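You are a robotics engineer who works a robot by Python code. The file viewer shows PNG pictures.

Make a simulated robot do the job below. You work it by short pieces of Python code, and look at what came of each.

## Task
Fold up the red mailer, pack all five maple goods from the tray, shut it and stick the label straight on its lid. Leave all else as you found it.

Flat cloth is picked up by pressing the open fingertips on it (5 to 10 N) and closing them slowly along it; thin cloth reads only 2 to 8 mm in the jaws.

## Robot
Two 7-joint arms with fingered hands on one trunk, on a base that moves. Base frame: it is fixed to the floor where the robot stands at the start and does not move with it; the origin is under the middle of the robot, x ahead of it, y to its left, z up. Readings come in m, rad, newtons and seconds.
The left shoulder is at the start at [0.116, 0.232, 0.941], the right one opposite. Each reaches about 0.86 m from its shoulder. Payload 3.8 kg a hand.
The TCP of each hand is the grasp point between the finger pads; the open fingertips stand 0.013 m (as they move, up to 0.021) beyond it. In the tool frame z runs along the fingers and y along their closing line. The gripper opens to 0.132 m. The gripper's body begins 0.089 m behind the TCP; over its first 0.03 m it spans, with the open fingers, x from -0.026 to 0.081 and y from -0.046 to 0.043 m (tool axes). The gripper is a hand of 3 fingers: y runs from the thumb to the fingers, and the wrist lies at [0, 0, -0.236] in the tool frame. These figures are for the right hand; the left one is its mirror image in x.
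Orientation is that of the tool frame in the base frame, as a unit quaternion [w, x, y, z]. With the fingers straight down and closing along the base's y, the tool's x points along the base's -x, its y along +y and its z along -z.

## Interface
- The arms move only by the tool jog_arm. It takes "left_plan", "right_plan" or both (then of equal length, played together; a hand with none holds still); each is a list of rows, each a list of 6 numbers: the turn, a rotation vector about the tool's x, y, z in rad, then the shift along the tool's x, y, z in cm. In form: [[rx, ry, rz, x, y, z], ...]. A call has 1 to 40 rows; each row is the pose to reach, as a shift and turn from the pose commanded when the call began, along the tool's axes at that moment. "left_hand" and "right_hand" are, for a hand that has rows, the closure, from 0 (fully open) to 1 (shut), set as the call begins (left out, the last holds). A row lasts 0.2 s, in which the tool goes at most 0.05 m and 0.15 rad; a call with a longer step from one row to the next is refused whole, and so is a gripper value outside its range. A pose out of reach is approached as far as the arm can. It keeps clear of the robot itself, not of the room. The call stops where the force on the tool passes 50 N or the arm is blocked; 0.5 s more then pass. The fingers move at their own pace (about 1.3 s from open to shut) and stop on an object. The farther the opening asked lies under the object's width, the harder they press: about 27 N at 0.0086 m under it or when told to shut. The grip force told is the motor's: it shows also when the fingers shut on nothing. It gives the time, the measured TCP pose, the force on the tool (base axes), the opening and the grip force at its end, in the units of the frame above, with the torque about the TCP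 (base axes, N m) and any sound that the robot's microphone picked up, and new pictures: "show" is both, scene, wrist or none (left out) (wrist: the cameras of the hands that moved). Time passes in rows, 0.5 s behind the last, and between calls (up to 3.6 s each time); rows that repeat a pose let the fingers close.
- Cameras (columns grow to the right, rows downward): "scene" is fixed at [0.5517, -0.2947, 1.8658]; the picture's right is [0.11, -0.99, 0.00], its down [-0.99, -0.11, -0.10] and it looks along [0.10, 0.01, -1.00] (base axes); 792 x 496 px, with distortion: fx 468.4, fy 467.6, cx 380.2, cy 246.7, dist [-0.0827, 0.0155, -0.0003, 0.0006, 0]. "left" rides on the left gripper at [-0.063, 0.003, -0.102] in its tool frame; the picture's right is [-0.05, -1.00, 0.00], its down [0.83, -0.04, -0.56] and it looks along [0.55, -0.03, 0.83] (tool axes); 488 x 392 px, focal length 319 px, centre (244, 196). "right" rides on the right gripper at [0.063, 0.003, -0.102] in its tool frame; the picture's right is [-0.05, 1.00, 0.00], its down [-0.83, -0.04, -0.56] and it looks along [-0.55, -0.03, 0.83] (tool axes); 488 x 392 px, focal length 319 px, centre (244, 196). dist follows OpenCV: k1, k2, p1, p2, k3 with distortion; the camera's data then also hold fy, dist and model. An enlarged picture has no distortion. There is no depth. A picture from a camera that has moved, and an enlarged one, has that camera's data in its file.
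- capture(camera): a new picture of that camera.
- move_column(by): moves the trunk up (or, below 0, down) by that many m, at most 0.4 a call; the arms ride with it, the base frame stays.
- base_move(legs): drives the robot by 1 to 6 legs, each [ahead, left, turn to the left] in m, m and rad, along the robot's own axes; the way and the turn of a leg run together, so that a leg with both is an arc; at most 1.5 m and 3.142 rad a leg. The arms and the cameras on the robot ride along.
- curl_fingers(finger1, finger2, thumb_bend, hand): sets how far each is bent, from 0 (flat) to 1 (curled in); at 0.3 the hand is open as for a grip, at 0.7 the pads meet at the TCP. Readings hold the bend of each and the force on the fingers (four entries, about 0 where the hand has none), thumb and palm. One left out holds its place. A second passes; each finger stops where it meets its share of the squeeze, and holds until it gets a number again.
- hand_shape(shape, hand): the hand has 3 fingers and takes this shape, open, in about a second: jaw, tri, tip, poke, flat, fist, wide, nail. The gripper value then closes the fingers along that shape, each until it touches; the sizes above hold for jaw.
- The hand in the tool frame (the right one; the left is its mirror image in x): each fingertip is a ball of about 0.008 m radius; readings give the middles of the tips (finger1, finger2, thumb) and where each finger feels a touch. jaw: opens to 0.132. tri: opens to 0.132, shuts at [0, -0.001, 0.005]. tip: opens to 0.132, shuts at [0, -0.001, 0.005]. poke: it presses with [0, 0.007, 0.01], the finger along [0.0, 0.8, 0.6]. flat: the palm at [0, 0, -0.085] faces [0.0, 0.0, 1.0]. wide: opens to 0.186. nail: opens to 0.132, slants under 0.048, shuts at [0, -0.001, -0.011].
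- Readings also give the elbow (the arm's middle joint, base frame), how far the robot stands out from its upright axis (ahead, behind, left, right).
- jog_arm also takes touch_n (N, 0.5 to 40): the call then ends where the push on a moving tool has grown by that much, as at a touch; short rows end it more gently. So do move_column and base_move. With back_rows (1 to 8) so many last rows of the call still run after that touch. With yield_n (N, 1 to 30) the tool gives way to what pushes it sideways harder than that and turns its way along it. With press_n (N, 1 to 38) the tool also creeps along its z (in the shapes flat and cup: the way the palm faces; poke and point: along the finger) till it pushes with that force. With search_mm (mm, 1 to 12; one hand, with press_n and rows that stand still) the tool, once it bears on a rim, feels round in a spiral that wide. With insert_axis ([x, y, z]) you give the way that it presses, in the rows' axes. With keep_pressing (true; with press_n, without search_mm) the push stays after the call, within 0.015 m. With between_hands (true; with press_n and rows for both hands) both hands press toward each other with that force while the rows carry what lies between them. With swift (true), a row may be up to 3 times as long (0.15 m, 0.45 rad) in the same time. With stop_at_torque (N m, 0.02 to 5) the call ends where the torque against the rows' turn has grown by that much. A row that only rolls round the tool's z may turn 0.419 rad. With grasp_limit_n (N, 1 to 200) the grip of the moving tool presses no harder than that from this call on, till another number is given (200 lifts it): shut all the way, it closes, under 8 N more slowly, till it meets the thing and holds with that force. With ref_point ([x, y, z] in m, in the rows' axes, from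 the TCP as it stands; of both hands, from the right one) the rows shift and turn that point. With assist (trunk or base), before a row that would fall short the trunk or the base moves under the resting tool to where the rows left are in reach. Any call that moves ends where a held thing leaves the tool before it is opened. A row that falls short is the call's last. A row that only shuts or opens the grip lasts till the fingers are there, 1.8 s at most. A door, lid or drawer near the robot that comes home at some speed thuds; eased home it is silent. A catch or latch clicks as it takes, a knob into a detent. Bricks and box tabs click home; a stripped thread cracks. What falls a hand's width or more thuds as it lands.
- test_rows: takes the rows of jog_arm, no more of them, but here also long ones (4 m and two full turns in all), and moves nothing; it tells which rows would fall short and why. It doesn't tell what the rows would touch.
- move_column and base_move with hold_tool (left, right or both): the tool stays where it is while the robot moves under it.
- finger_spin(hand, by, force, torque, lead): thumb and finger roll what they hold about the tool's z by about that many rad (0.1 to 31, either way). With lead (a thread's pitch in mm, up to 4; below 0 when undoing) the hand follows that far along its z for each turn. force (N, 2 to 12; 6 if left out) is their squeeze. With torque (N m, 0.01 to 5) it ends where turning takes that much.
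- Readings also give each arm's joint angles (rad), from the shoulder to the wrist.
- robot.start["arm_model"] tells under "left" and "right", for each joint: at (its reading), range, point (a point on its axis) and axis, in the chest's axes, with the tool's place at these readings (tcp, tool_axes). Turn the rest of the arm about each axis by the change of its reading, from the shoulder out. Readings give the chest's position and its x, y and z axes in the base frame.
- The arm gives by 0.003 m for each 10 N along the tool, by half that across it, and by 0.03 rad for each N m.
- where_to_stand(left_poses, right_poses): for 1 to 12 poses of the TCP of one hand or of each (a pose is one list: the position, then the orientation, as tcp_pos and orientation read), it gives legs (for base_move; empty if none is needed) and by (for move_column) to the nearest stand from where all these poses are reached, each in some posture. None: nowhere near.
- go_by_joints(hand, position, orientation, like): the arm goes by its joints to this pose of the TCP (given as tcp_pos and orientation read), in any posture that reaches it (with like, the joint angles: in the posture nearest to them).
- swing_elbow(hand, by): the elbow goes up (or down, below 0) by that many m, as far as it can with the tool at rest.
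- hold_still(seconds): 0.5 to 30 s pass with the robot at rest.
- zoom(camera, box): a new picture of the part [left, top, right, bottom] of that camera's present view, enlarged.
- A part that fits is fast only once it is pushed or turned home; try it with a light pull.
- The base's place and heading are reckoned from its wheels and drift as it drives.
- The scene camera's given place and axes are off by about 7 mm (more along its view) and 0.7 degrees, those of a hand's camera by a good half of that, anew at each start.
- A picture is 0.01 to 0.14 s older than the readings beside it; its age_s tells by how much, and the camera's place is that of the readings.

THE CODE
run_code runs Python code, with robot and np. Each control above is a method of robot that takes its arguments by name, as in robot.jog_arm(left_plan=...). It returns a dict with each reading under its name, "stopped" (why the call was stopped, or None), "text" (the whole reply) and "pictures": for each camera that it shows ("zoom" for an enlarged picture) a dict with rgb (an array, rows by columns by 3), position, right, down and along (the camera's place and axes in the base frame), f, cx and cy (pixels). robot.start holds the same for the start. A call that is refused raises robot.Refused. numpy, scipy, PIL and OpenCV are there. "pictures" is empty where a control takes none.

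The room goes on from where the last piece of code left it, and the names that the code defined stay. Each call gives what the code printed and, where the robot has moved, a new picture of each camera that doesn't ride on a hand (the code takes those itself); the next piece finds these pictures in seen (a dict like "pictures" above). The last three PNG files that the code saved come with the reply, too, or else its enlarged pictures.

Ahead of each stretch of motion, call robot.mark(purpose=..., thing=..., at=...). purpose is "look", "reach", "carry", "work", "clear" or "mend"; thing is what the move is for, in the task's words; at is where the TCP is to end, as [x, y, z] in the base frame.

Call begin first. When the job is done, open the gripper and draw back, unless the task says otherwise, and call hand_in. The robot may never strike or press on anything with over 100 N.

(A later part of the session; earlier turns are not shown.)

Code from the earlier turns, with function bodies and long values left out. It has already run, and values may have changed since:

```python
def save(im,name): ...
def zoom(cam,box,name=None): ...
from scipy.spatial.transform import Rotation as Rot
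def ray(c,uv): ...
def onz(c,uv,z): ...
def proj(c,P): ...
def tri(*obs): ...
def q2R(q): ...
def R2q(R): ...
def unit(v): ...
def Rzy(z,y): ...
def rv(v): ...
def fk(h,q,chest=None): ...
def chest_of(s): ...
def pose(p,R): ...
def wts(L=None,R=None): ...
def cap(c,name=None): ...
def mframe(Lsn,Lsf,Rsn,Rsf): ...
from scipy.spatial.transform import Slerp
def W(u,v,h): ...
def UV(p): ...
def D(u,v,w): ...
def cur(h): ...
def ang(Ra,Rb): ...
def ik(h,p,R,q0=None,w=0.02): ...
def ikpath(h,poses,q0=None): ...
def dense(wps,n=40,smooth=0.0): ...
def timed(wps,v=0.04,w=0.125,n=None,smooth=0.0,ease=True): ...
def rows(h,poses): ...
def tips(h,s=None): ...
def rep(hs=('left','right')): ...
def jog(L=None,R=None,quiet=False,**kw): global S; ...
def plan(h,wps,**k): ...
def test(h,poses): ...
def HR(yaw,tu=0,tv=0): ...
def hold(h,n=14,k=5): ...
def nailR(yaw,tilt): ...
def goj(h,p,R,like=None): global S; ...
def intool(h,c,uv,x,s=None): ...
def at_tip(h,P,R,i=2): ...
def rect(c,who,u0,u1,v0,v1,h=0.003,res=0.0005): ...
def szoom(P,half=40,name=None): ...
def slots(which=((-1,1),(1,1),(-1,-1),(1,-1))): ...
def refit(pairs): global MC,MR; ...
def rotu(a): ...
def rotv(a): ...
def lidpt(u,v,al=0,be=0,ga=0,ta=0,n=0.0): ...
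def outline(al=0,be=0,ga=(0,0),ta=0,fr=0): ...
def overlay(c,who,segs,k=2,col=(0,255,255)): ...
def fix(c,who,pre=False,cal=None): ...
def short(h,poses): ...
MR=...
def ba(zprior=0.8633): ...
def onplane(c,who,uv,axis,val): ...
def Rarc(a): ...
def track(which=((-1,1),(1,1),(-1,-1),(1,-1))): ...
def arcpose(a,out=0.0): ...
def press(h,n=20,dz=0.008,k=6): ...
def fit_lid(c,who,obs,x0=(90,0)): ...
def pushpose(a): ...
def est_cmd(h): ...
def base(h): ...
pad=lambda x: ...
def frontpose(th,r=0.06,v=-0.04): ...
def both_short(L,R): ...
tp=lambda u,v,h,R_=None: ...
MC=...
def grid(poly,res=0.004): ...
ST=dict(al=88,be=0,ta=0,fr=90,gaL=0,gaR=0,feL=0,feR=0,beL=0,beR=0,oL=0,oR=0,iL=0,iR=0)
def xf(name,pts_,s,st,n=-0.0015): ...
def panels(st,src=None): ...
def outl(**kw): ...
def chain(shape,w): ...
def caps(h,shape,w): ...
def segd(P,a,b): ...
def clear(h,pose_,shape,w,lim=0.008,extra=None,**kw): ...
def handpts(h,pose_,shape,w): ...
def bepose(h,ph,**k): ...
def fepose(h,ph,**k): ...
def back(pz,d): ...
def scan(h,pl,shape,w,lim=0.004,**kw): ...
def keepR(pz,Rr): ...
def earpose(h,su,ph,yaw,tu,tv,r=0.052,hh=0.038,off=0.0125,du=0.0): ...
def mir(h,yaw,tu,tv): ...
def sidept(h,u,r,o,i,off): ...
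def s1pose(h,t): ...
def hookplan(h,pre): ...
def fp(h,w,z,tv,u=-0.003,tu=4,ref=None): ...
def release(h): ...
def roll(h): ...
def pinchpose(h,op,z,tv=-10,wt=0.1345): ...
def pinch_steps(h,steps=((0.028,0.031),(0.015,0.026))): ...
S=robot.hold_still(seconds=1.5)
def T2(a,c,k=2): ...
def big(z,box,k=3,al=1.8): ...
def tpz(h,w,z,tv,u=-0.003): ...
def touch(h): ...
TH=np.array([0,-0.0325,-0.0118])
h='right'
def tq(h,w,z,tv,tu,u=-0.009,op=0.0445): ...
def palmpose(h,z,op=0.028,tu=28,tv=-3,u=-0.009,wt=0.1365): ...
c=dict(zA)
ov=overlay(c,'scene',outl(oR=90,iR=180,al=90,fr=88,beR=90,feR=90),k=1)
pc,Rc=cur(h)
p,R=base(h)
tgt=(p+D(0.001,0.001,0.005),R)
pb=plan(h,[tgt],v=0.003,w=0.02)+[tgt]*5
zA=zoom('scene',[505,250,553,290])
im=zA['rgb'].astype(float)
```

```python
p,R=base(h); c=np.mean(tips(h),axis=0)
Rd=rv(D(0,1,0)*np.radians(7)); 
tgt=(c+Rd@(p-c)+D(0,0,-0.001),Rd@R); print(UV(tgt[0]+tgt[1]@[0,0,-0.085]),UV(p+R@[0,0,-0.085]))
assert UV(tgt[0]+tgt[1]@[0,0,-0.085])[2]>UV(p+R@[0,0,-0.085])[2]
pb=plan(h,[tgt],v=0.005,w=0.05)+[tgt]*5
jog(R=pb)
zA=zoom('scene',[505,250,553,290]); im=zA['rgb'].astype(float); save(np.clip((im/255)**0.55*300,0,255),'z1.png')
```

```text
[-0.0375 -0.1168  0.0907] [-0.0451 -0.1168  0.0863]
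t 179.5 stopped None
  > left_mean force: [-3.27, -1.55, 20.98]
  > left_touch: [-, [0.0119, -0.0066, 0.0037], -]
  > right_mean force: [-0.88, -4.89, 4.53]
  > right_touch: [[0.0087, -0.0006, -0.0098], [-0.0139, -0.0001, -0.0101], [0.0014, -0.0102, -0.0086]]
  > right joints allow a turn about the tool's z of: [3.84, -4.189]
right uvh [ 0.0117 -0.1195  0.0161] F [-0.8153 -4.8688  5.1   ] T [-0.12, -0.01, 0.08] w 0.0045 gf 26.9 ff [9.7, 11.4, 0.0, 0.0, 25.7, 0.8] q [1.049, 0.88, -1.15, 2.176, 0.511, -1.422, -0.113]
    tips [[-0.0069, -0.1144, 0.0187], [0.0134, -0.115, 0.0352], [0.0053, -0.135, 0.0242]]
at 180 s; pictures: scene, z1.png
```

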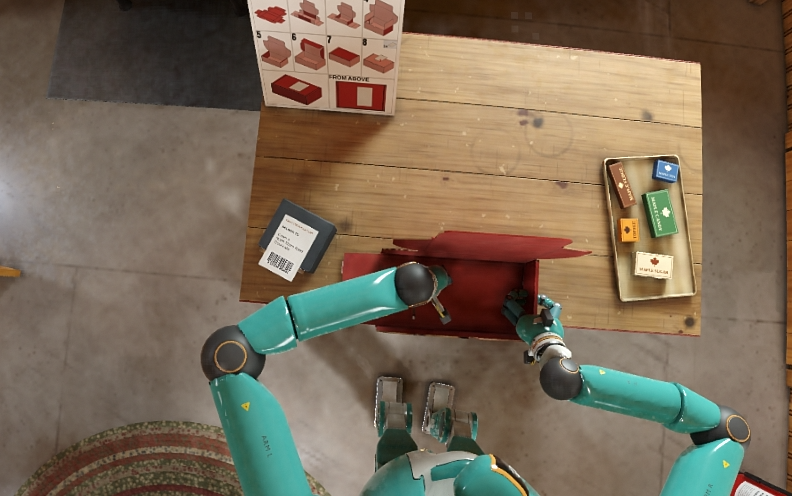

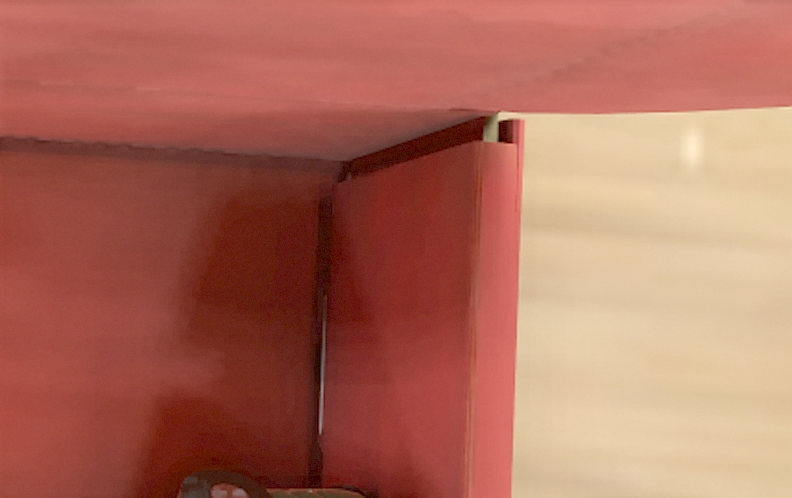

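```python
print(S['text']); print(S.keys())
c=dict(zA); c['rgb']=np.clip((im/255)**0.55*300,0,255).astype(np.uint8)
zB=zoom('scene',[515,268,539,288]); im2=zB['rgb'].astype(float); save(np.clip((im2/255)**0.5*330,0,255),'z1.png')
```

```text
time_s: 179.5
left_tcp_pos: [0.5891, -0.4139, 0.8745]
left_orientation: [0.132, 0.942, 0.307, -0.013]
left_ft_force: [-2.9, -1.9, 20.9]
left_mean force: [-3.27, -1.55, 20.98]
left_still pressing with: 20
left_torque: [0.22, -0.11, 0.0]
left_grip_width: 0.0001
left_grip_force: 27.7
left_shape: jaw
left_bend: [0.74, 0.76, 0.75]
left_finger forces: [0.0, 31.1, 0.0, 0.0, 0.0, 0.0]
left_fingertips: [[-0.0125, -0.0019, 0.0021], [0.012, -0.0052, -0.0014], [0.0003, -0.0003, -0.0009]]
left_touch: [-, [0.0119, -0.0066, 0.0037], -]
left_joint angles: [1.445, 0.904, -1.405, 1.754, -1.607, 1.089, -2.93]
left_elbow: [0.4393, -0.0984, 1.1698]
right_tcp_pos: [0.5916, -0.6099, 0.8764]
right_orientation: [0.324, -0.016, 0.945, 0.04]
right_ft_force: [-0.6, -4.9, 5.1]
right_mean force: [-0.88, -4.89, 4.53]
right_torque: [-0.12, -0.01, 0.08]
right_grip_width: 0.0045
right_grip_force: 26.9
right_shape: nail
right_bend: [0.76, 0.76, 0.9]
right_finger forces: [9.7, 11.4, 0.0, 0.0, 25.7, 0.8]
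right_fingertips: [[0.0132, 0.0055, -0.0132], [-0.013, 0.0057, -0.0137], [-0.0004, -0.0148, -0.0112]]
right_touch: [[0.0087, -0.0006, -0.0098], [-0.0139, -0.0001, -0.0101], [0.0014, -0.0102, -0.0086]]
right_joint angles: [1.049, 0.88, -1.15, 2.176, 0.511, -1.422, -0.113]
right_elbow: [0.3827, -0.9163, 1.0693]
right joints allow a turn about the tool's z of: [3.84, -4.189]
trunk travel left (down, up): [-0.477, 0.004]
robot x, y, heading: [0.1231, -0.4895, -0.011]
stands out: [0.505, 0.28, 0.467, 0.49]
chest position: [0.1084, -0.4918, 1.1803]
chest axes: [[0.9899, -0.0126, -0.1413], [0.0128, 0.9999, 0.0007], [0.1413, -0.0025, 0.99]]
dict_keys(['stopped', 'text', 'time_s', 'left_tcp_pos', 'left_orientation', 'left_ft_force', 'left_mean force', 'left_still pressing with', 'left_torque', 'left_grip_width', 'left_grip_force', 'left_shape', 'left_bend', 'left_finger forces', 'left_fingertips', 'left_touch', 'left_joint angles', 'left_elbow', 'right_tcp_pos', 'right_orientation', 'right_ft_force', 'right_mean force', 'right_torque', 'right_grip_width', 'right_grip_force', 'right_shape', 'right_bend', 'right_finger forces', 'right_fingertips', 'right_touch', 'right_joint angles', 'right_elbow', "right joints allow a turn about the tool's z of", 'trunk travel left (down, up)', 'robot x, y, heading', 'stands out', 'chest position', 'chest axes', 'pictures'])
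at 180 s; pictures: z1.png
```

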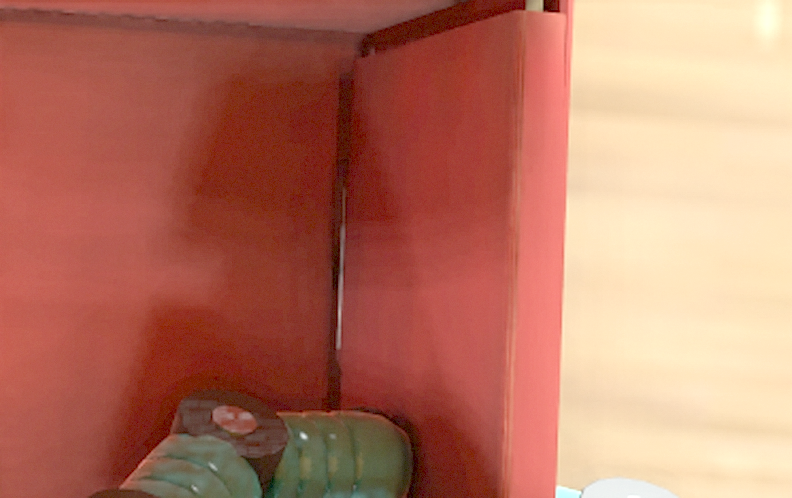

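```python
p,R=base(h); c=np.mean(tips(h),axis=0)
Rd=rv(D(0,1,0)*np.radians(-7)); 
tgt=(c+Rd@(p-c)+D(0,-0.001,-0.002),Rd@R); print(UV(tgt[0]+tgt[1]@[0,0,-0.085]),UV(p+R@[0,0,-0.085]))
pb=plan(h,[tgt],v=0.005,w=0.05)+[tgt]*2
robot.mark(purpose='work',thing='right inner wall of the mailer (press its tabs into the slots)',at=tgt[0].tolist())
jog(R=pb)
zA=zoom('scene',[505,250,553,290]); im=zA['rgb'].astype(float); save(np.clip((im/255)**0.55*300,0,255),'z1.png')
```

```text
[-0.0464 -0.1248  0.074 ] [-0.04   -0.1238  0.0818]
t 181.1 stopped None
  > left_mean force: [-2.82, -1.8, 22.03]
  > left_touch: [-, [0.0133, -0.0053, 0.004], -]
  > right_mean force: [2.32, -4.12, 13.69]
  > right_touch: [[0.0091, -0.0003, -0.0104], [-0.0136, 0.001, -0.0104], [0.0016, -0.0094, -0.0095]]
  > right joints allow a turn about the tool's z of: [3.491, -4.189]
  > heard: click, click
right uvh [ 0.0107 -0.1191  0.0174] F [ 2.0085 -4.3927 14.1   ] T [-0.24, 2.11, 0.04] w 0.003 gf 26.9 ff [9.6, 10.6, 0.0, 0.0, 23.9, 21.2] q [1.026, 0.88, -1.164, 2.199, 0.426, -1.422, -0.087]
    tips [[-0.008, -0.1139, 0.019], [0.0116, -0.1142, 0.0341], [0.0038, -0.1345, 0.0251]]
at 181 s; pictures: scene, z1.png
```

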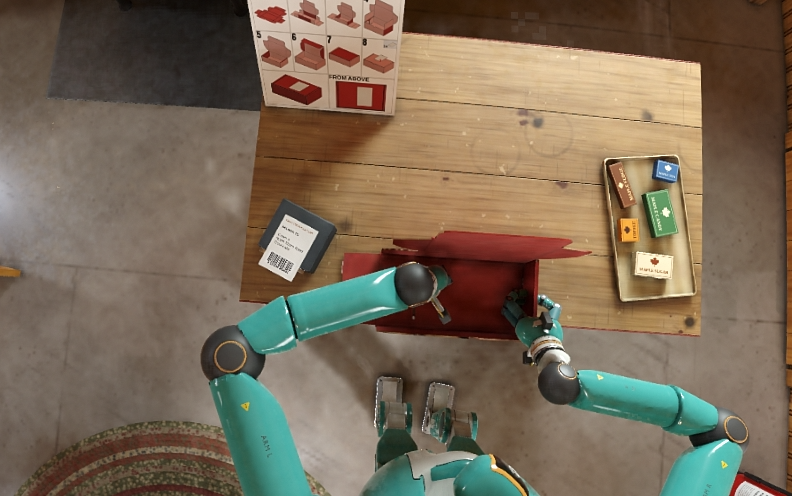

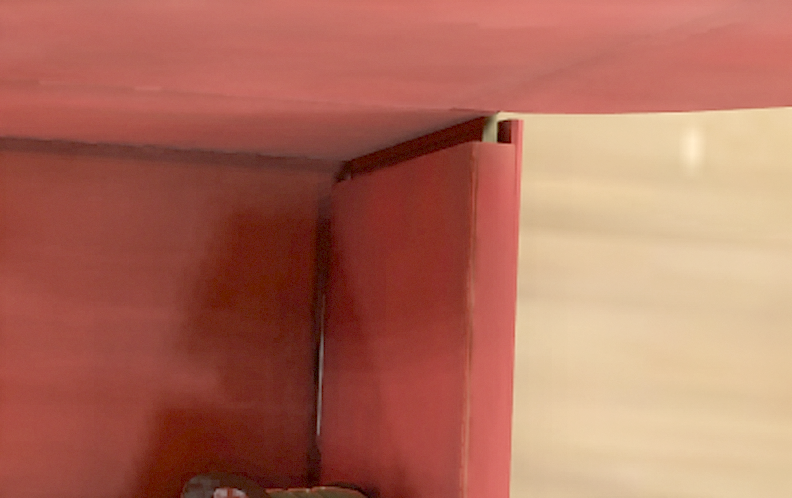

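```python
ST.update(oR=90,iR=180,al=90,fr=87,beR=90,feR=90)
h='right'
FM2=np.array([0,0.0325,-0.011])
wa=[fp(h,0.082,0.036,3,u=-0.006,tu=38,ref=FM2),fp(h,0.075,0.042,-3,u=-0.008,tu=18,ref=FM2),fp(h,0.073,0.022,-6,u=0.008,tu=4,ref=FM2),fp(h,0.073,0.0145,-6,u=0.008,tu=4,ref=FM2)]
pa=plan(h,wa,v=0.02,smooth=0.006); print(len(pa),short(h,pa)); scan(h,pa,'nail',0.048,lim=0.005)
```

```text
8 False
 row 0 {'front': (0.0011, 'hand'), 'feR': (-0.0, 'palm'), 'outerR': (-0.0046, 'palm'), 'innerR': (-0.0041, 'palm')}
 row 5 {'outerR': (0.0042, 'thd')}
 row 6 {'outerR': (0.0032, 'thd')}
 row 7 {'outerR': (0.0031, 'thd')}
at 181 s; pictures: scene
```

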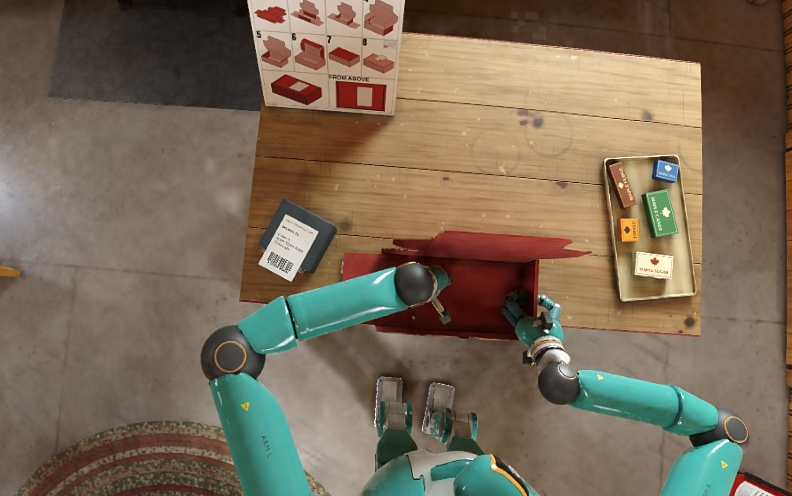

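```python
robot.mark(purpose='work',thing='mailer base (hold it down)',at=pa[-1][0].tolist())
jog(R=[base(h)]+pa,right_hand=0.625)
press('right',20,dz=0.006,k=5)
z1=zoom('scene',[455,215,595,350],'z1.png'); cr=cap('right','r.png')
```

```text
t 184.3 stopped None
  > left_touch: [-, [0.0118, -0.0043, 0.0042], -]
  > right_touch: [-, -, [-0.0002, -0.0269, -0.0103]]
  > right joints allow a turn about the tool's z of: [3.491, -2.618]
right uvh [ 0.0069 -0.1029  0.0068] F [ 0.3247 -1.716   0.5   ] T [-0.01, 0.03, 0.03] w 0.0493 gf 0.1 ff [0.0, 0.0, 0.1, 0.1, 1.6, 0.0] q [1.264, 0.646, -1.084, 1.674, 1.169, -1.695, -0.417]
    tips [[-0.0057, -0.0693, 0.0129], [0.0184, -0.0698, 0.0148], [0.006, -0.1351, 0.0207]]
t 185.8 stopped None
  > left_mean force: [-0.35, -1.61, 22.0]
  > left_touch: [-, [0.0127, -0.0052, 0.0043], -]
  > right_mean force: [-2.0, -2.51, 21.11]
  > right_touch: [[0.0161, 0.0263, -0.0035], [-0.0065, 0.0283, -0.0016], [0.0004, -0.0287, -0.0107]]
  > right joints allow a turn about the tool's z of: [3.665, -2.618]
right uvh [ 0.0074 -0.1022  0.0022] F [-2.1478 -3.3086 21.9   ] T [0.6, 0.2, 0.06] w 0.0481 gf 0.0 ff [14.8, 6.6, 0.0, 0.0, 4.9, 0.1] q [1.248, 0.646, -1.08, 1.669, 1.162, -1.67, -0.428]
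    tips [[-0.0056, -0.0702, 0.0098], [0.0185, -0.0692, 0.0117], [0.0063, -0.1355, 0.0156]]
at 186 s; pictures: scene, z1.png, r.png
```

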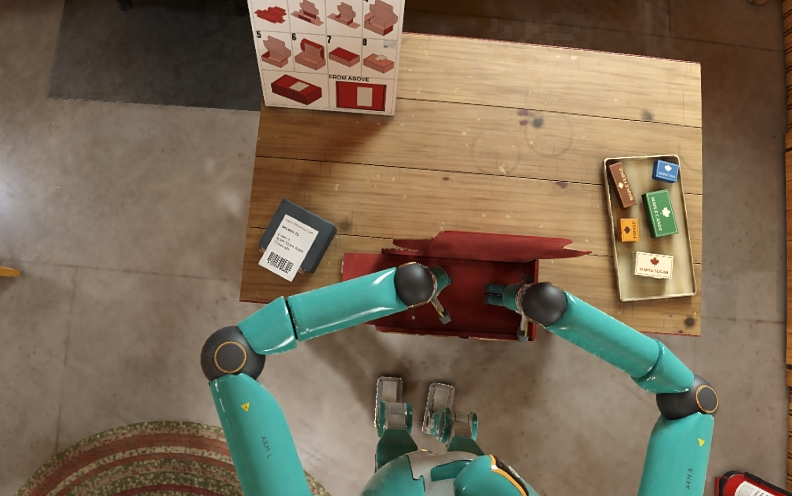

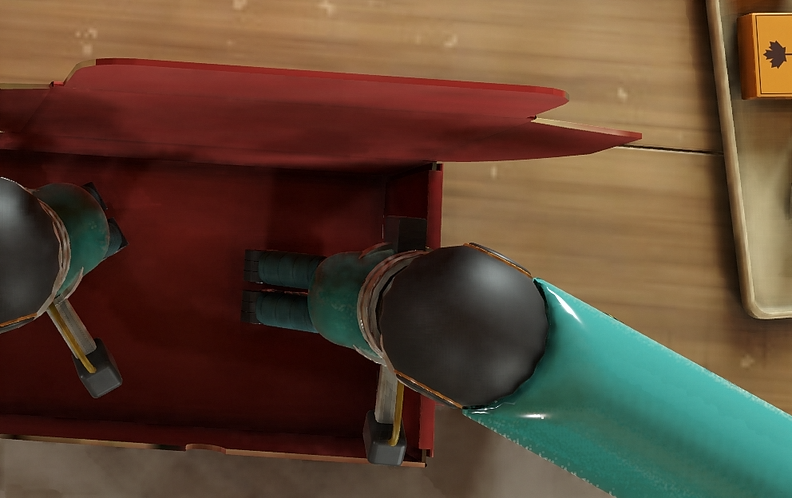

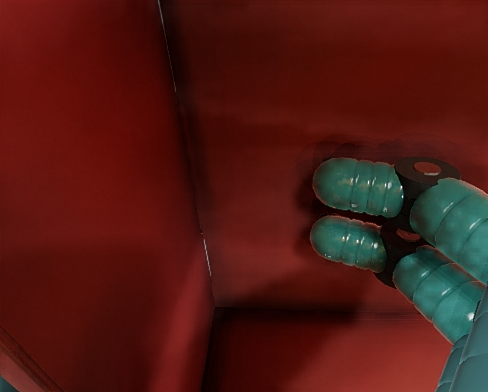

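```python
cs=cap('scene'); c=fix(cs,'scene')
stc=[UV(onz(c,px,0.934)) for px in ((284,199),(335,226),(311,270),(259,243))]; print(np.round(stc,3))
lab=[UV([*p,0.936]) for p in ((0.6913,-0.0927),(0.6638,-0.1638),(0.5576,-0.1221),(0.5852,-0.0508))]; print(np.round(lab,3))
def quadpts(q,n=14):
    a,b,c_,d=[np.array(x) for x in q]; return np.array([(1-s)*((1-t)*a+t*b)+s*((1-t)*d+t*c_) for s in np.linspace(0,1,n) for t in np.linspace(0,1,n)])
top=quadpts(stc); STAND=np.vstack([top*[1,1,0]+[0,0,z] for z in np.linspace(0,0.074,8)]+[quadpts(lab)])
EX={'stand':STAND}
h='left'
p0,R0=bepose(h,0); print(UV(p0))
pre=(p0-R0[:,2]*0.075,R0)
for nm,pz in (('pre',pre),('0',bepose(h,0)),('45',bepose(h,45)),('143',bepose(h,143))): print(nm,clear(h,pz,'nail',0.044,lim=0.02,extra=EX))
print('open',clear(h,pre,'nail',0.132,lim=0.03,extra=EX))
q,e,a,el=ik(h,*pre,q0=[1.3,0.9,-1.0,1.8,1.5,-1.2,-0.5]); print(q.round(2),e,a,el)
path=[bepose(h,x) for x in (0,45,90,143)]+[fepose(h,x) for x in (0,45,90,143)]+[s1pose(h,x)[0] for x in (0,60,160)]+roll(h)[::4]+[palmpose(h,0.024,u=0.005,tu=43,tv=5)]
for (q_,e,a,el) in ikpath(h,path,q): print(q_.round(2),e,a,el.round(2))
```

```text
[[0.166 0.4   0.074]
 [0.117 0.291 0.074]
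 [0.025 0.332 0.074]
 [0.072 0.442 0.074]]
[[ 0.134  0.393  0.076]
 [ 0.103  0.323  0.076]
 [-0.001  0.369  0.076]
 [ 0.03   0.439  0.076]]
[0.0652 0.1577 0.0328]
pre {}
0 {'beL': (0.0004, 'thd'), 'dustL': (0.0197, 'conn')}
45 {'beL': (0.0045, 'thm')}
143 {'back': (0.0117, 'f2m'), 'lid': (0.0072, 'conn'), 'dustL': (0.0092, 'conn')}
open {}
[ 0.84  1.13 -0.57  1.66  1.81 -1.22 -2.23] 0.0 0.0 [0.3269 0.0032 1.0956]
[ 0.84  0.99 -0.66  1.61  1.68 -1.13 -2.21] 0.0 0.0 [ 0.35 -0.03  1.06]
[ 0.85  1.02 -0.69  1.85  1.45 -1.16 -1.4 ] 0.0 0.0 [ 0.34 -0.02  1.07]
[ 0.94  0.9  -0.76  1.94  1.22 -1.29 -0.64] 0.0 0.0 [ 0.37 -0.05  1.06]
[ 1.08  0.74 -0.85  1.82  1.1  -1.37 -0.21] 0.0 0.0 [ 0.41 -0.11  1.06]
[ 0.68  1.07 -0.58  2.29  1.17 -1.38  0.7 ] 0.0 0.0 [0.3  0.   1.05]
[ 0.84  1.03 -0.69  2.13  1.25 -1.35  0.27] 0.0 0.0 [ 0.34 -0.02  1.07]
[ 0.99  0.95 -0.83  2.03  1.29 -1.34 -0.09] 0.0 0.0 [ 0.38 -0.05  1.08]
[ 1.09  0.86 -0.94  2.03  1.27 -1.33 -0.22] 0.0 0.0 [ 0.4  -0.08  1.08]
[ 0.61  1.37 -0.75  2.1   1.56 -0.92 -0.53] 0.0 0.0 [0.26 0.05 1.12]
[ 1.04  1.26 -0.77  2.07  1.63 -1.28 -0.52] 0.0 0.0 [0.33 0.01 1.15]
[ 1.49  0.8  -1.14  1.92  1.45 -1.5  -0.1 ] 0.0 0.0 [ 0.45 -0.13  1.18]
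[ 1.02  1.36 -0.81  1.92  1.85 -1.17 -0.8 ] 0.0 0.0 [0.31 0.03 1.17]
[ 1.34  1.01 -1.07  1.92  1.52 -1.37 -0.34] 0.0 0.0 [ 0.41 -0.06  1.16]
[ 1.54  0.77 -1.41  1.78  1.42 -1.51 -0.18] 0.0 0.0 [ 0.46 -0.14  1.18]
[ 1.29  0.91 -1.49  2.24  0.42 -1.44  0.27] 0.0 0.0 [ 0.42 -0.08  1.12]
at 186 s; pictures: none, as the robot has not moved
```

```python
h='left'; p,R=cur(h); ch=chest_of(S)
RH=handpts('right',cur('right'),'nail',0.048); 
_,_,PR=fk('right',S['right_joint angles'],ch); fa=np.array([UV(PR[3]+(PR[5]-PR[3])*t) for t in np.linspace(0,1,10)])
EX2=dict(EX,rhand=RH)
def swing(h,qa,qb,shape='jaw',w=0.0,n=13,ex=None):
    for t in np.linspace(0,1,n):
        q=np.array(qa)*(1-t)+np.array(qb)*t; a,b,P=fk(h,q,ch)
        print(round(t,2),UV(a).round(3),'wrist',UV(P[5]).round(2),clear(h,(a,b),shape,w,lim=0.05,extra=ex))
up=(W(-0.06,0.20,0.16),HR(-140,2,-22))
qa,e,a,el=ik(h,*up); print(qa.round(2),e,a)
end=(pre[0]-pre[1][:,2]*0.03+D(-0.02,0.0,0.02),pre[1])
qb,e,a,el=ik(h,*end,q0=q); print(qb.round(2),e,a,UV(end[0]))
swing(h,qa,qb,ex=EX2)
```

```text
[ 1.23  1.46 -0.89  2.14 -1.26  1.28 -2.99] 0.0 0.0
[ 0.81  1.23 -0.47  1.75  1.88 -1.27 -2.19] 0.0 0.0 [0.034  0.2248 0.1328]
0.0 [-0.06  0.2   0.16] wrist [-0.07  0.29  0.38] {}
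0.08 [-0.069  0.137  0.199] wrist [-0.06  0.29  0.38] {}
0.17 [-0.06   0.093  0.255] wrist [-0.05  0.3   0.37] {}
0.25 [-0.031  0.073  0.315] wrist [-0.04  0.3   0.37] {}
0.33 [0.016 0.078 0.365] wrist [-0.04  0.31  0.36] {}
0.42 [0.072 0.104 0.393] wrist [-0.03  0.31  0.36] {}
0.5 [0.127 0.143 0.391] wrist [-0.02  0.32  0.36] {}
0.58 [0.17  0.185 0.36 ] wrist [-0.02  0.33  0.35] {}
0.67 [0.191 0.219 0.307] wrist [-0.01  0.34  0.34] {}
0.75 [0.185 0.24  0.245] wrist [-0.01  0.35  0.34] {}
0.83 [0.153 0.245 0.187] wrist [0.   0.36 0.33] {}
0.92 [0.1   0.237 0.147] wrist [0.   0.37 0.32] {'dustL': (0.0396, 'f2d')}
1.0 [0.034 0.225 0.133] wrist [0.01 0.38 0.31] {}
at 186 s; pictures: none, as the robot has not moved
```

```python
def qpose(t): 
    a,b,_=fk(h,qa*(1-t)+qb*t,ch); return a,b
p,R=base(h); t1=qpose(0.22)
pa=plan(h,[(p+D(0,0.003,0.05),R),(W(-0.005,0.095,0.15),Slerp([0,1],Rot.from_matrix([R,t1[1]]))(0.35).as_matrix()),t1],v=0.045,smooth=0.03)
print(len(pa),short(h,pa)); scan(h,pa,'jaw',0.0,lim=0.02,extra=EX2)
```

```text
12 False
 row 0 {'floor_f2d': 0.016, 'floor_thd': 0.0141, 'dustL': (0.0154, 'conn')}
 row 1 {'dustL': (0.0166, 'conn')}
at 186 s; pictures: scene
```

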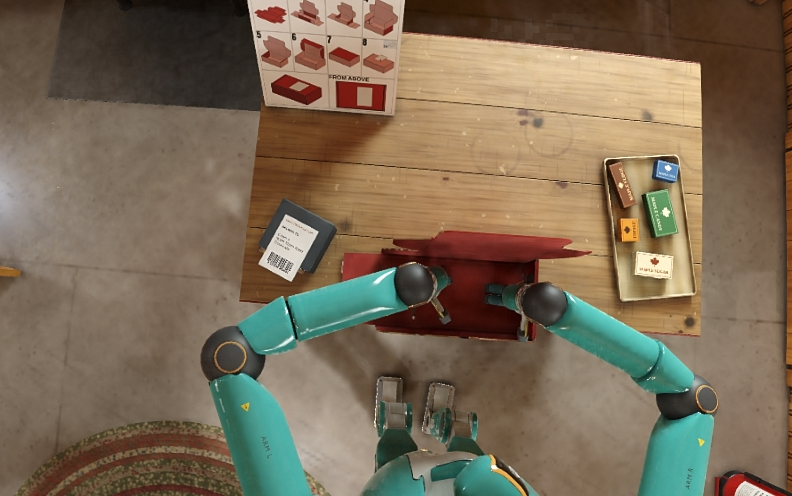

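```python
robot.mark(purpose='reach',thing='left back ear of the mailer',at=bepose(h,0)[0].tolist())
jog(L=pa)
ch=chest_of(S); qa2=np.array(S['left_joint angles']); t2=qpose(0.9); qb2=qa*0.1+qb*0.9
swing(h,qa2,qb2,ex=EX2)
A,B=cur(h)[0],t2[0]; d=unit(B-A)
print('dev',max(np.linalg.norm(np.cross(fk(h,qa2*(1-t)+qb2*t,ch)[0]-A,d)) for t in np.linspace(0,1,20)))
print(slots(((-1,1),(1,1))))
```

```text
t 189.3 stopped None
  > right_touch: [[0.0162, 0.0276, -0.0016], -, [-0.0005, -0.0264, -0.0118]]
  > left joints allow a turn about the tool's z of: [0.698, -6.283]
left uvh [-0.0387  0.0794  0.2906] F [ 0.5554 -1.0255  0.6   ] T [-0.02, -0.03, 0.01] w 0.0001 gf 26.9 ff [0.0, 0.1, 0.0, 0.0, 0.1, 0.0] q [1.084, 1.375, -0.74, 2.033, -0.618, 0.75, -2.773]
    tips [[-0.0424, 0.0741, 0.301], [-0.0396, 0.082, 0.2785], [-0.0389, 0.0804, 0.2905]]
0.0 [-0.039  0.079  0.29 ] wrist [-0.04  0.3   0.37] {}
0.08 [-0.015  0.073  0.331] wrist [-0.04  0.31  0.36] {}
0.17 [0.017 0.08  0.365] wrist [-0.03  0.31  0.36] {}
0.25 [0.054 0.096 0.388] wrist [-0.03  0.31  0.36] {}
0.33 [0.093 0.119 0.398] wrist [-0.03  0.32  0.36] {}
0.42 [0.13  0.147 0.394] wrist [-0.02  0.32  0.35] {}
0.5 [0.16  0.175 0.376] wrist [-0.02  0.33  0.35] {}
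0.58 [0.182 0.202 0.345] wrist [-0.01  0.33  0.35] {}
0.67 [0.193 0.223 0.307] wrist [-0.01  0.34  0.34] {}
0.75 [0.19  0.238 0.264] wrist [-0.01  0.35  0.34] {}
0.83 [0.175 0.245 0.221] wrist [-0.    0.35  0.33] {}
0.92 [0.148 0.245 0.184] wrist [0.   0.36 0.33] {}
1.0 [0.112 0.239 0.156] wrist [0.   0.36 0.33] {'dustL': (0.0443, 'f2m')}
dev 0.19656580511313623
{(1, 1): (np.float64(0.03927345537757435), np.float64(0.11624816933638442))}
at 189 s; pictures: scene, 473_zoom.png, 474_zoom.png
```

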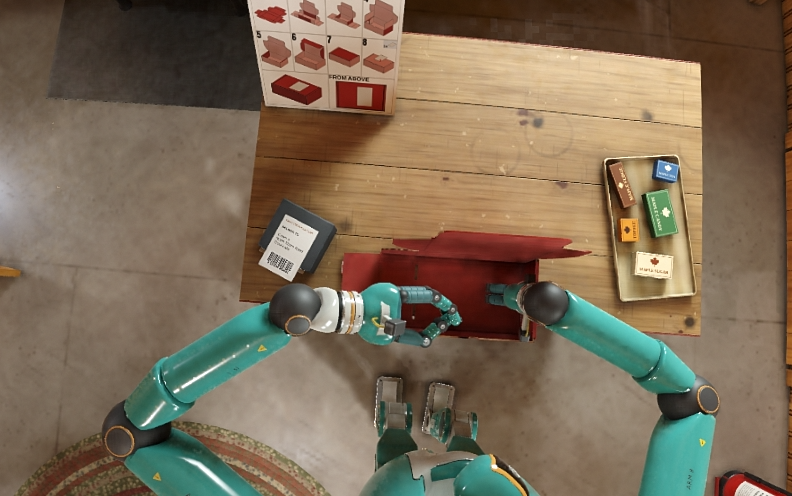

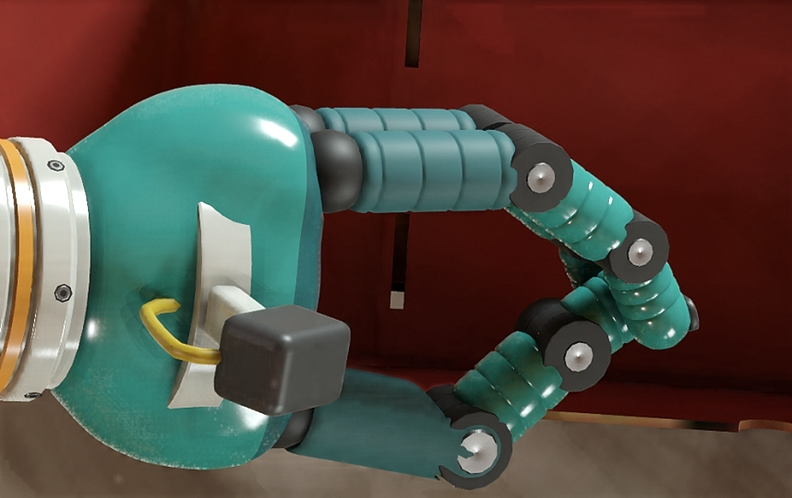

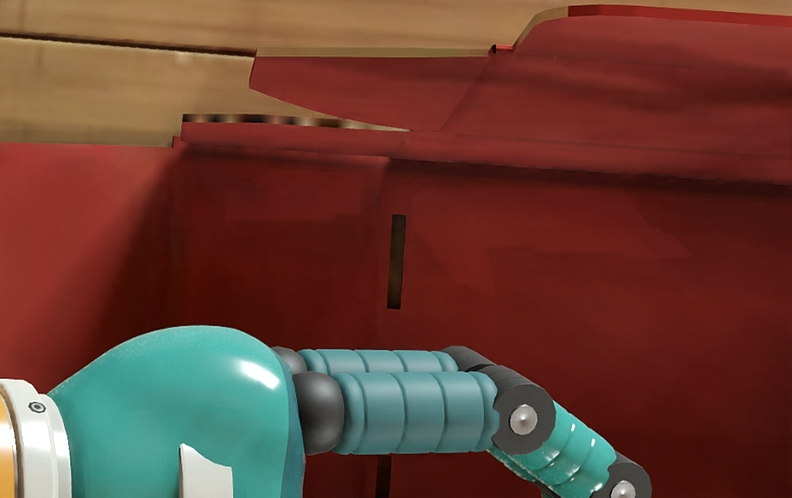

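```python
t2=qpose(0.87); qb2=qa*0.13+qb*0.87
goj(h,*t2,like=qb2)
S=robot.hand_shape(shape='nail',hand='left'); rep(('left','right'))
print(slots(((-1,1),(1,1))))
cl=cap('left','l.png')
```

```text
t 192.8 stopped None
  > right_touch: [[0.0167, 0.029, -0.0017], -, -]
left uvh [0.1319 0.2421 0.1702] F [-0.1778  0.5083  0.2   ] T [0.01, 0.0, 0.01] w 0.0001 gf 27.5 ff [0.1, 0.1, 0.0, 0.1, 0.0, 0.0] q [0.867, 1.272, -0.529, 1.815, 1.475, -0.93, -2.283]
    tips [[0.1339, 0.2515, 0.1625], [0.1355, 0.233, 0.1778], [0.1317, 0.2424, 0.1711]]
elbow [0.3122, 0.0243, 1.1303]
t 193.7 stopped None
  > right_touch: [[0.0158, 0.0289, -0.0022], -, [0.0007, -0.0261, -0.0119]]
left uvh [0.1322 0.242  0.1702] F [0.  0.  0.4] T [-0.03, 0.02, 0.01] w 0.1314 gf 0.1 ff [0.0, 0.0, 0.0, 0.0, 0.0, 0.1] q [0.867, 1.272, -0.529, 1.815, 1.473, -0.93, -2.285]
    tips [[0.0787, 0.2279, 0.1272], [0.0772, 0.2082, 0.1406], [0.1944, 0.2597, 0.1979]]
right uvh [ 0.0091 -0.1035  0.0039] F [-2.111  -7.0138 20.7   ] T [0.57, 0.36, 0.19] w 0.0495 gf 0.1 ff [20.6, 0.0, 0.0, 0.0, 0.3, 0.0] q [1.251, 0.651, -1.075, 1.674, 1.171, -1.677, -0.431]
    tips [[-0.0038, -0.0697, 0.0098], [0.0207, -0.0706, 0.0125], [0.0087, -0.1361, 0.0176]]
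{(-1, 1): (np.float64(-0.04240959232613912), np.float64(0.11670527577937648)), (1, 1): (np.float64(0.03963971553610501), np.float64(0.11677242888402624))}
at 194 s; pictures: scene, l.png
```

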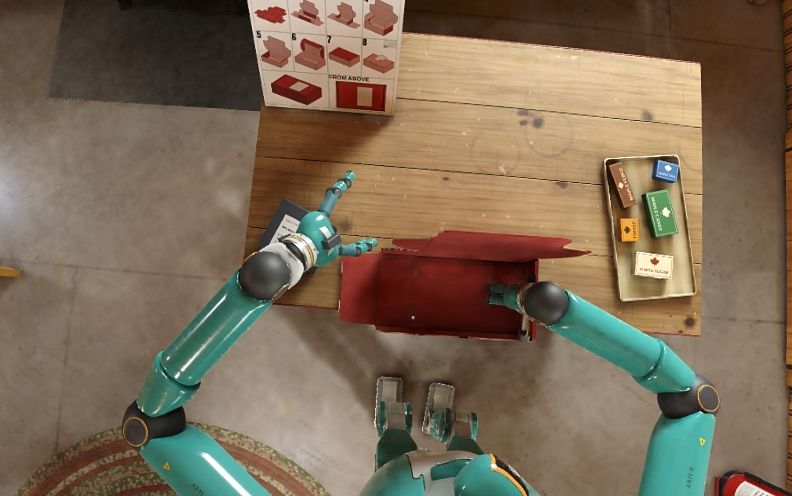

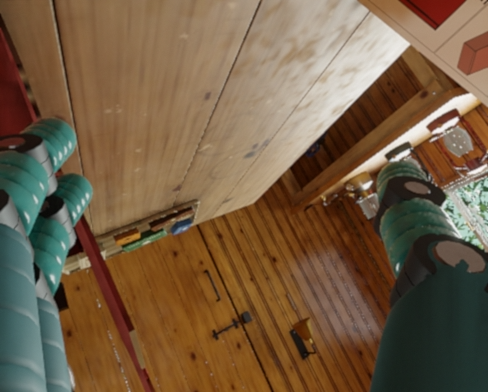

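```python
MC=MC+D(-0.0014,0,0); STAND=STAND+[0.0014,0,0]; EX={'stand':STAND}
zs=zoom('scene',[325,215,465,345]); save(overlay(zs,'scene',outl(),k=1),'z1.png')
h='left'; p0,R0=bepose(h,0); pre=(p0-R0[:,2]*0.07,R0)
pa=plan(h,[(pre[0]+D(0.012,0.005,0.012),R0),(p0-R0[:,2]*0.03+D(0.006,0,0),R0),(p0+D(0.003,0,0),R0)],v=0.035,smooth=0.02)
print(len(pa),short(h,pa)); scan(h,pa,'nail',0.044,lim=0.008,extra=EX)
for ph in (0,30,60,90,110,132): print(ph,clear(h,bepose(h,ph),'nail',0.044,lim=0.008,extra=dict(EX,rhand=RH),beL=ph))
```

```text
9 False
 row 7 {'beL': (0.0034, 'thd')}
 row 8 {'beL': (0.0034, 'thd')}
0 {'beL': (0.0004, 'thd')}
30 {'beL': (-0.0, 'thd')}
60 {'beL': (-0.0007, 'thd')}
90 {'beL': (-0.0014, 'thd')}
110 {'beL': (-0.0018, 'thd')}
132 {'beL': (-0.0019, 'thd')}
at 194 s; pictures: scene, z1.png
```

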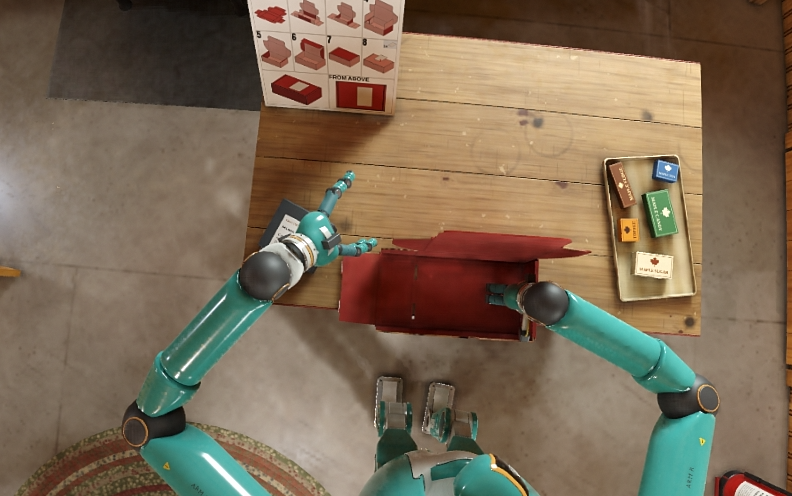

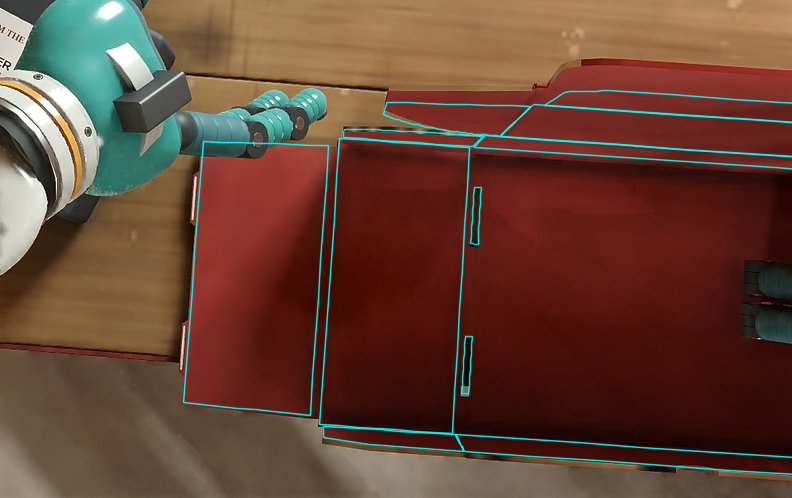

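```python
ST.update(al=88,fr=85)
sw=timed([pa[-1]]+[bepose(h,x) for x in np.linspace(4,133,14)],v=0.02,w=0.11)
print(len(sw),short(h,pa+sw))
jog(L=pa,left_hand=0.655,quiet=True); rep(('left',))
if not S['stopped'] and np.linalg.norm(S['left_ft_force'])<3:
    robot.mark(purpose='work',thing='left back ear of the mailer (fold it in)',at=sw[-1][0].tolist())
    jog(L=sw); rep(('right',))
z1=zoom('scene',[345,215,485,345],'z1.png'); cl=cap('left','l.png')
```

```text
15 False
t 196.1 stopped None
  > right_touch: [[0.0159, 0.0293, -0.0016], -, [0.0, -0.0264, -0.0107]]
  > left joints allow a turn about the tool's z of: [0.698, -5.236]
left uvh [0.0693 0.1572 0.0323] F [-0.6126 -0.2733  0.4   ] T [0.01, 0.02, -0.02] w 0.0469 gf 0.2 ff [0.1, 0.0, 0.0, 0.0, 0.1, 0.0] q [0.857, 0.997, -0.677, 1.609, 1.688, -1.121, -2.21]
    tips [[0.0359, 0.1641, 0.0368], [0.0441, 0.1466, 0.0518], [0.0977, 0.1738, 0.0373]]
t 199.5 stopped None
  > left_touch: [-, -, [0.0047, -0.0258, -0.0022]]
  > right_touch: [[0.0153, 0.0294, -0.0018], -, -]
  > left joints allow a turn about the tool's z of: [2.967, -3.84]
left uvh [0.0414 0.0566 0.0382] F [-0.7376  1.4339  0.4   ] T [-0.02, 0.01, 0.02] w 0.0438 gf 0.1 ff [0.0, 0.1, 0.0, 0.0, 1.2, 0.1] q [1.066, 0.768, -0.867, 1.855, 1.101, -1.358, -0.188]
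    tips [[0.0308, 0.0302, 0.0576], [0.0543, 0.0344, 0.062], [0.0346, 0.0892, 0.037]]
t 199.5 stopped None
  > left_touch: [-, -, [0.0047, -0.0258, -0.0022]]
  > right_touch: [[0.0153, 0.0294, -0.0018], -, -]
  > left joints allow a turn about the tool's z of: [2.967, -3.84]
right uvh [ 0.0106 -0.1036  0.0041] F [-2.1404 -5.411  19.3   ] T [0.57, 0.33, 0.15] w 0.0496 gf 0.1 ff [18.8, 0.0, 0.0, 0.0, 0.4, 0.1] q [1.248, 0.649, -1.079, 1.669, 1.169, -1.676, -0.433]
    tips [[-0.0023, -0.0698, 0.0099], [0.0222, -0.0707, 0.0126], [0.0102, -0.1362, 0.0178]]
at 200 s; pictures: scene, z1.png, l.png
```

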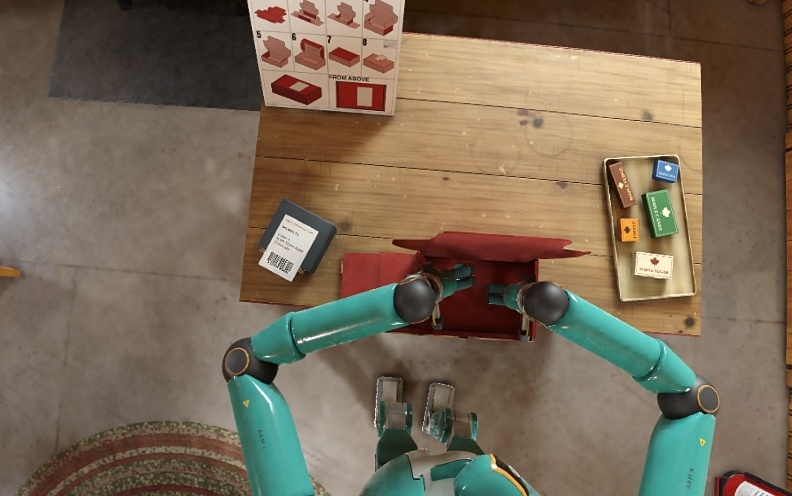

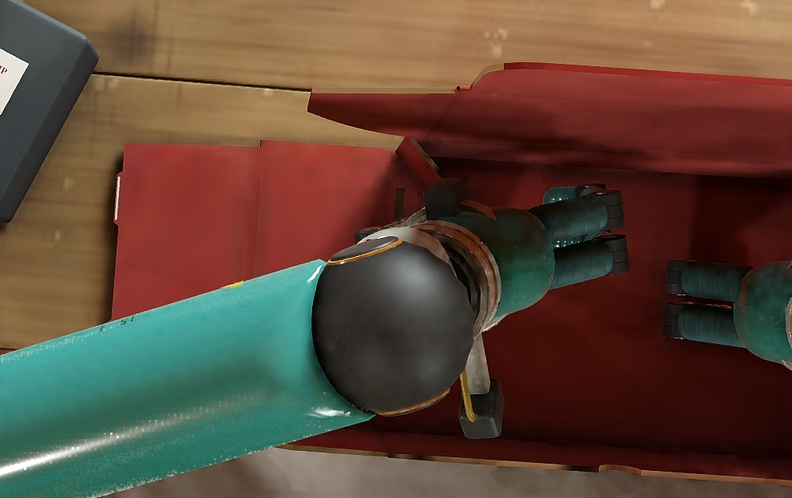

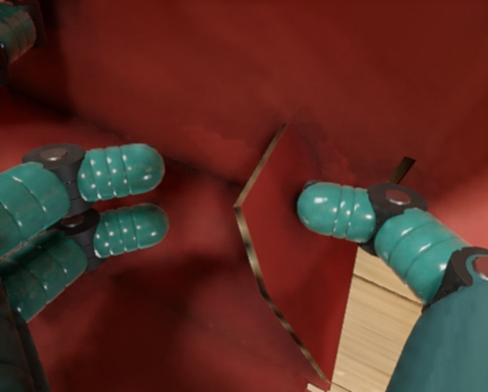

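```python
f0=fepose(h,0,du=-0.006); b1=bepose(h,105,r=0.062,hh=0.06)
Rm=Slerp([0,1],Rot.from_matrix([b1[1],f0[1]]))
mid=(W(-0.03,0.15,0.098)-Rm(0.5).as_matrix()@TH,Rm(0.5).as_matrix())
top=(f0[0]+D(-0.003,0.004,0.058),f0[1])
pa=plan(h,[b1,mid,top,f0],v=0.035,smooth=0.015)
print(len(pa),short(h,pa)); scan(h,pa,'nail',0.044,lim=0.005,extra=dict(EX,rhand=RH),beL=92)
for ph in (0,30,60,90,110,135): print(ph,clear(h,fepose(h,ph),'nail',0.044,lim=0.008,extra=dict(EX,rhand=RH),beL=92,feL=ph))
```

```text
13 False
 row 0 {'beL': (-0.0108, 'thm')}
 row 1 {'beL': (-0.0092, 'thd')}
 row 2 {'beL': (-0.0004, 'thd')}
 row 11 {'feL': (0.001, 'thd')}
 row 12 {'feL': (0.0016, 'thd')}
0 {'feL': (-0.0044, 'thd')}
30 {'feL': (-0.0037, 'thd')}
60 {'beL': (-0.0001, 'f2d'), 'feL': (-0.003, 'thd')}
90 {'feL': (-0.0013, 'thd')}
110 {'feL': (-0.0001, 'thd')}
135 {'feL': (0.0014, 'thd')}
at 200 s; pictures: scene
```

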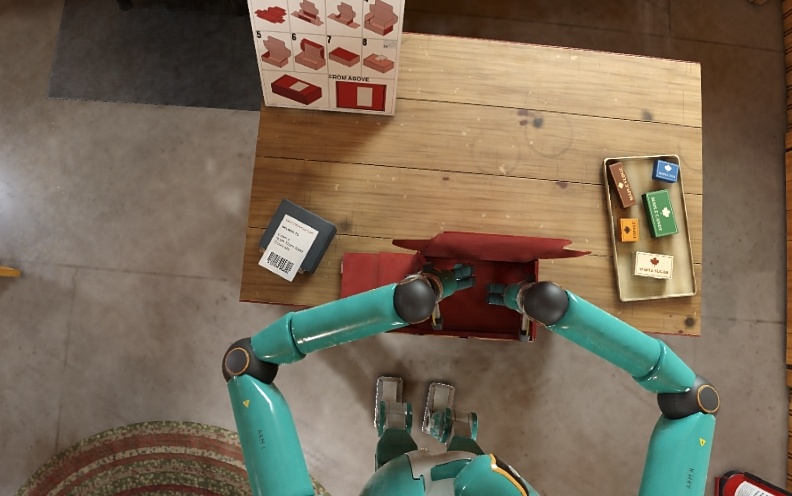

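```python
f0=fepose(h,0,du=-0.009,hh=0.044); top=(f0[0]+D(-0.003,0.004,0.056),f0[1])
pa=plan(h,[b1,mid,top,f0],v=0.035,smooth=0.015)
robot.mark(purpose='reach',thing='left front ear of the mailer',at=f0[0].tolist())
jog(L=pa)
zs=zoom('scene',[345,235,465,345]); save(overlay(zs,'scene',outl(beL=90),k=1),'z1.png'); cl=cap('left'); save(overlay(cl,'left',outl(beL=90),k=2),'l.png')
```

```text
t 203.3 stopped None
  > right_touch: [[0.0157, 0.0294, -0.0019], -, [-0.0004, -0.0264, -0.0116]]
  > left joints allow a turn about the tool's z of: [3.84, -2.618]
left uvh [-0.0717  0.158   0.0451] F [-0.9858  0.3438 -0.5   ] T [0.01, 0.02, 0.01] w 0.0435 gf 0.2 ff [0.0, 0.0, 0.1, 0.0, 0.0, 0.0] q [0.684, 1.094, -0.595, 2.332, 1.176, -1.368, 0.738]
    tips [[-0.055, 0.1399, 0.0692], [-0.0422, 0.1599, 0.0639], [-0.1005, 0.1747, 0.0439]]
at 203 s; pictures: scene, z1.png, l.png
```

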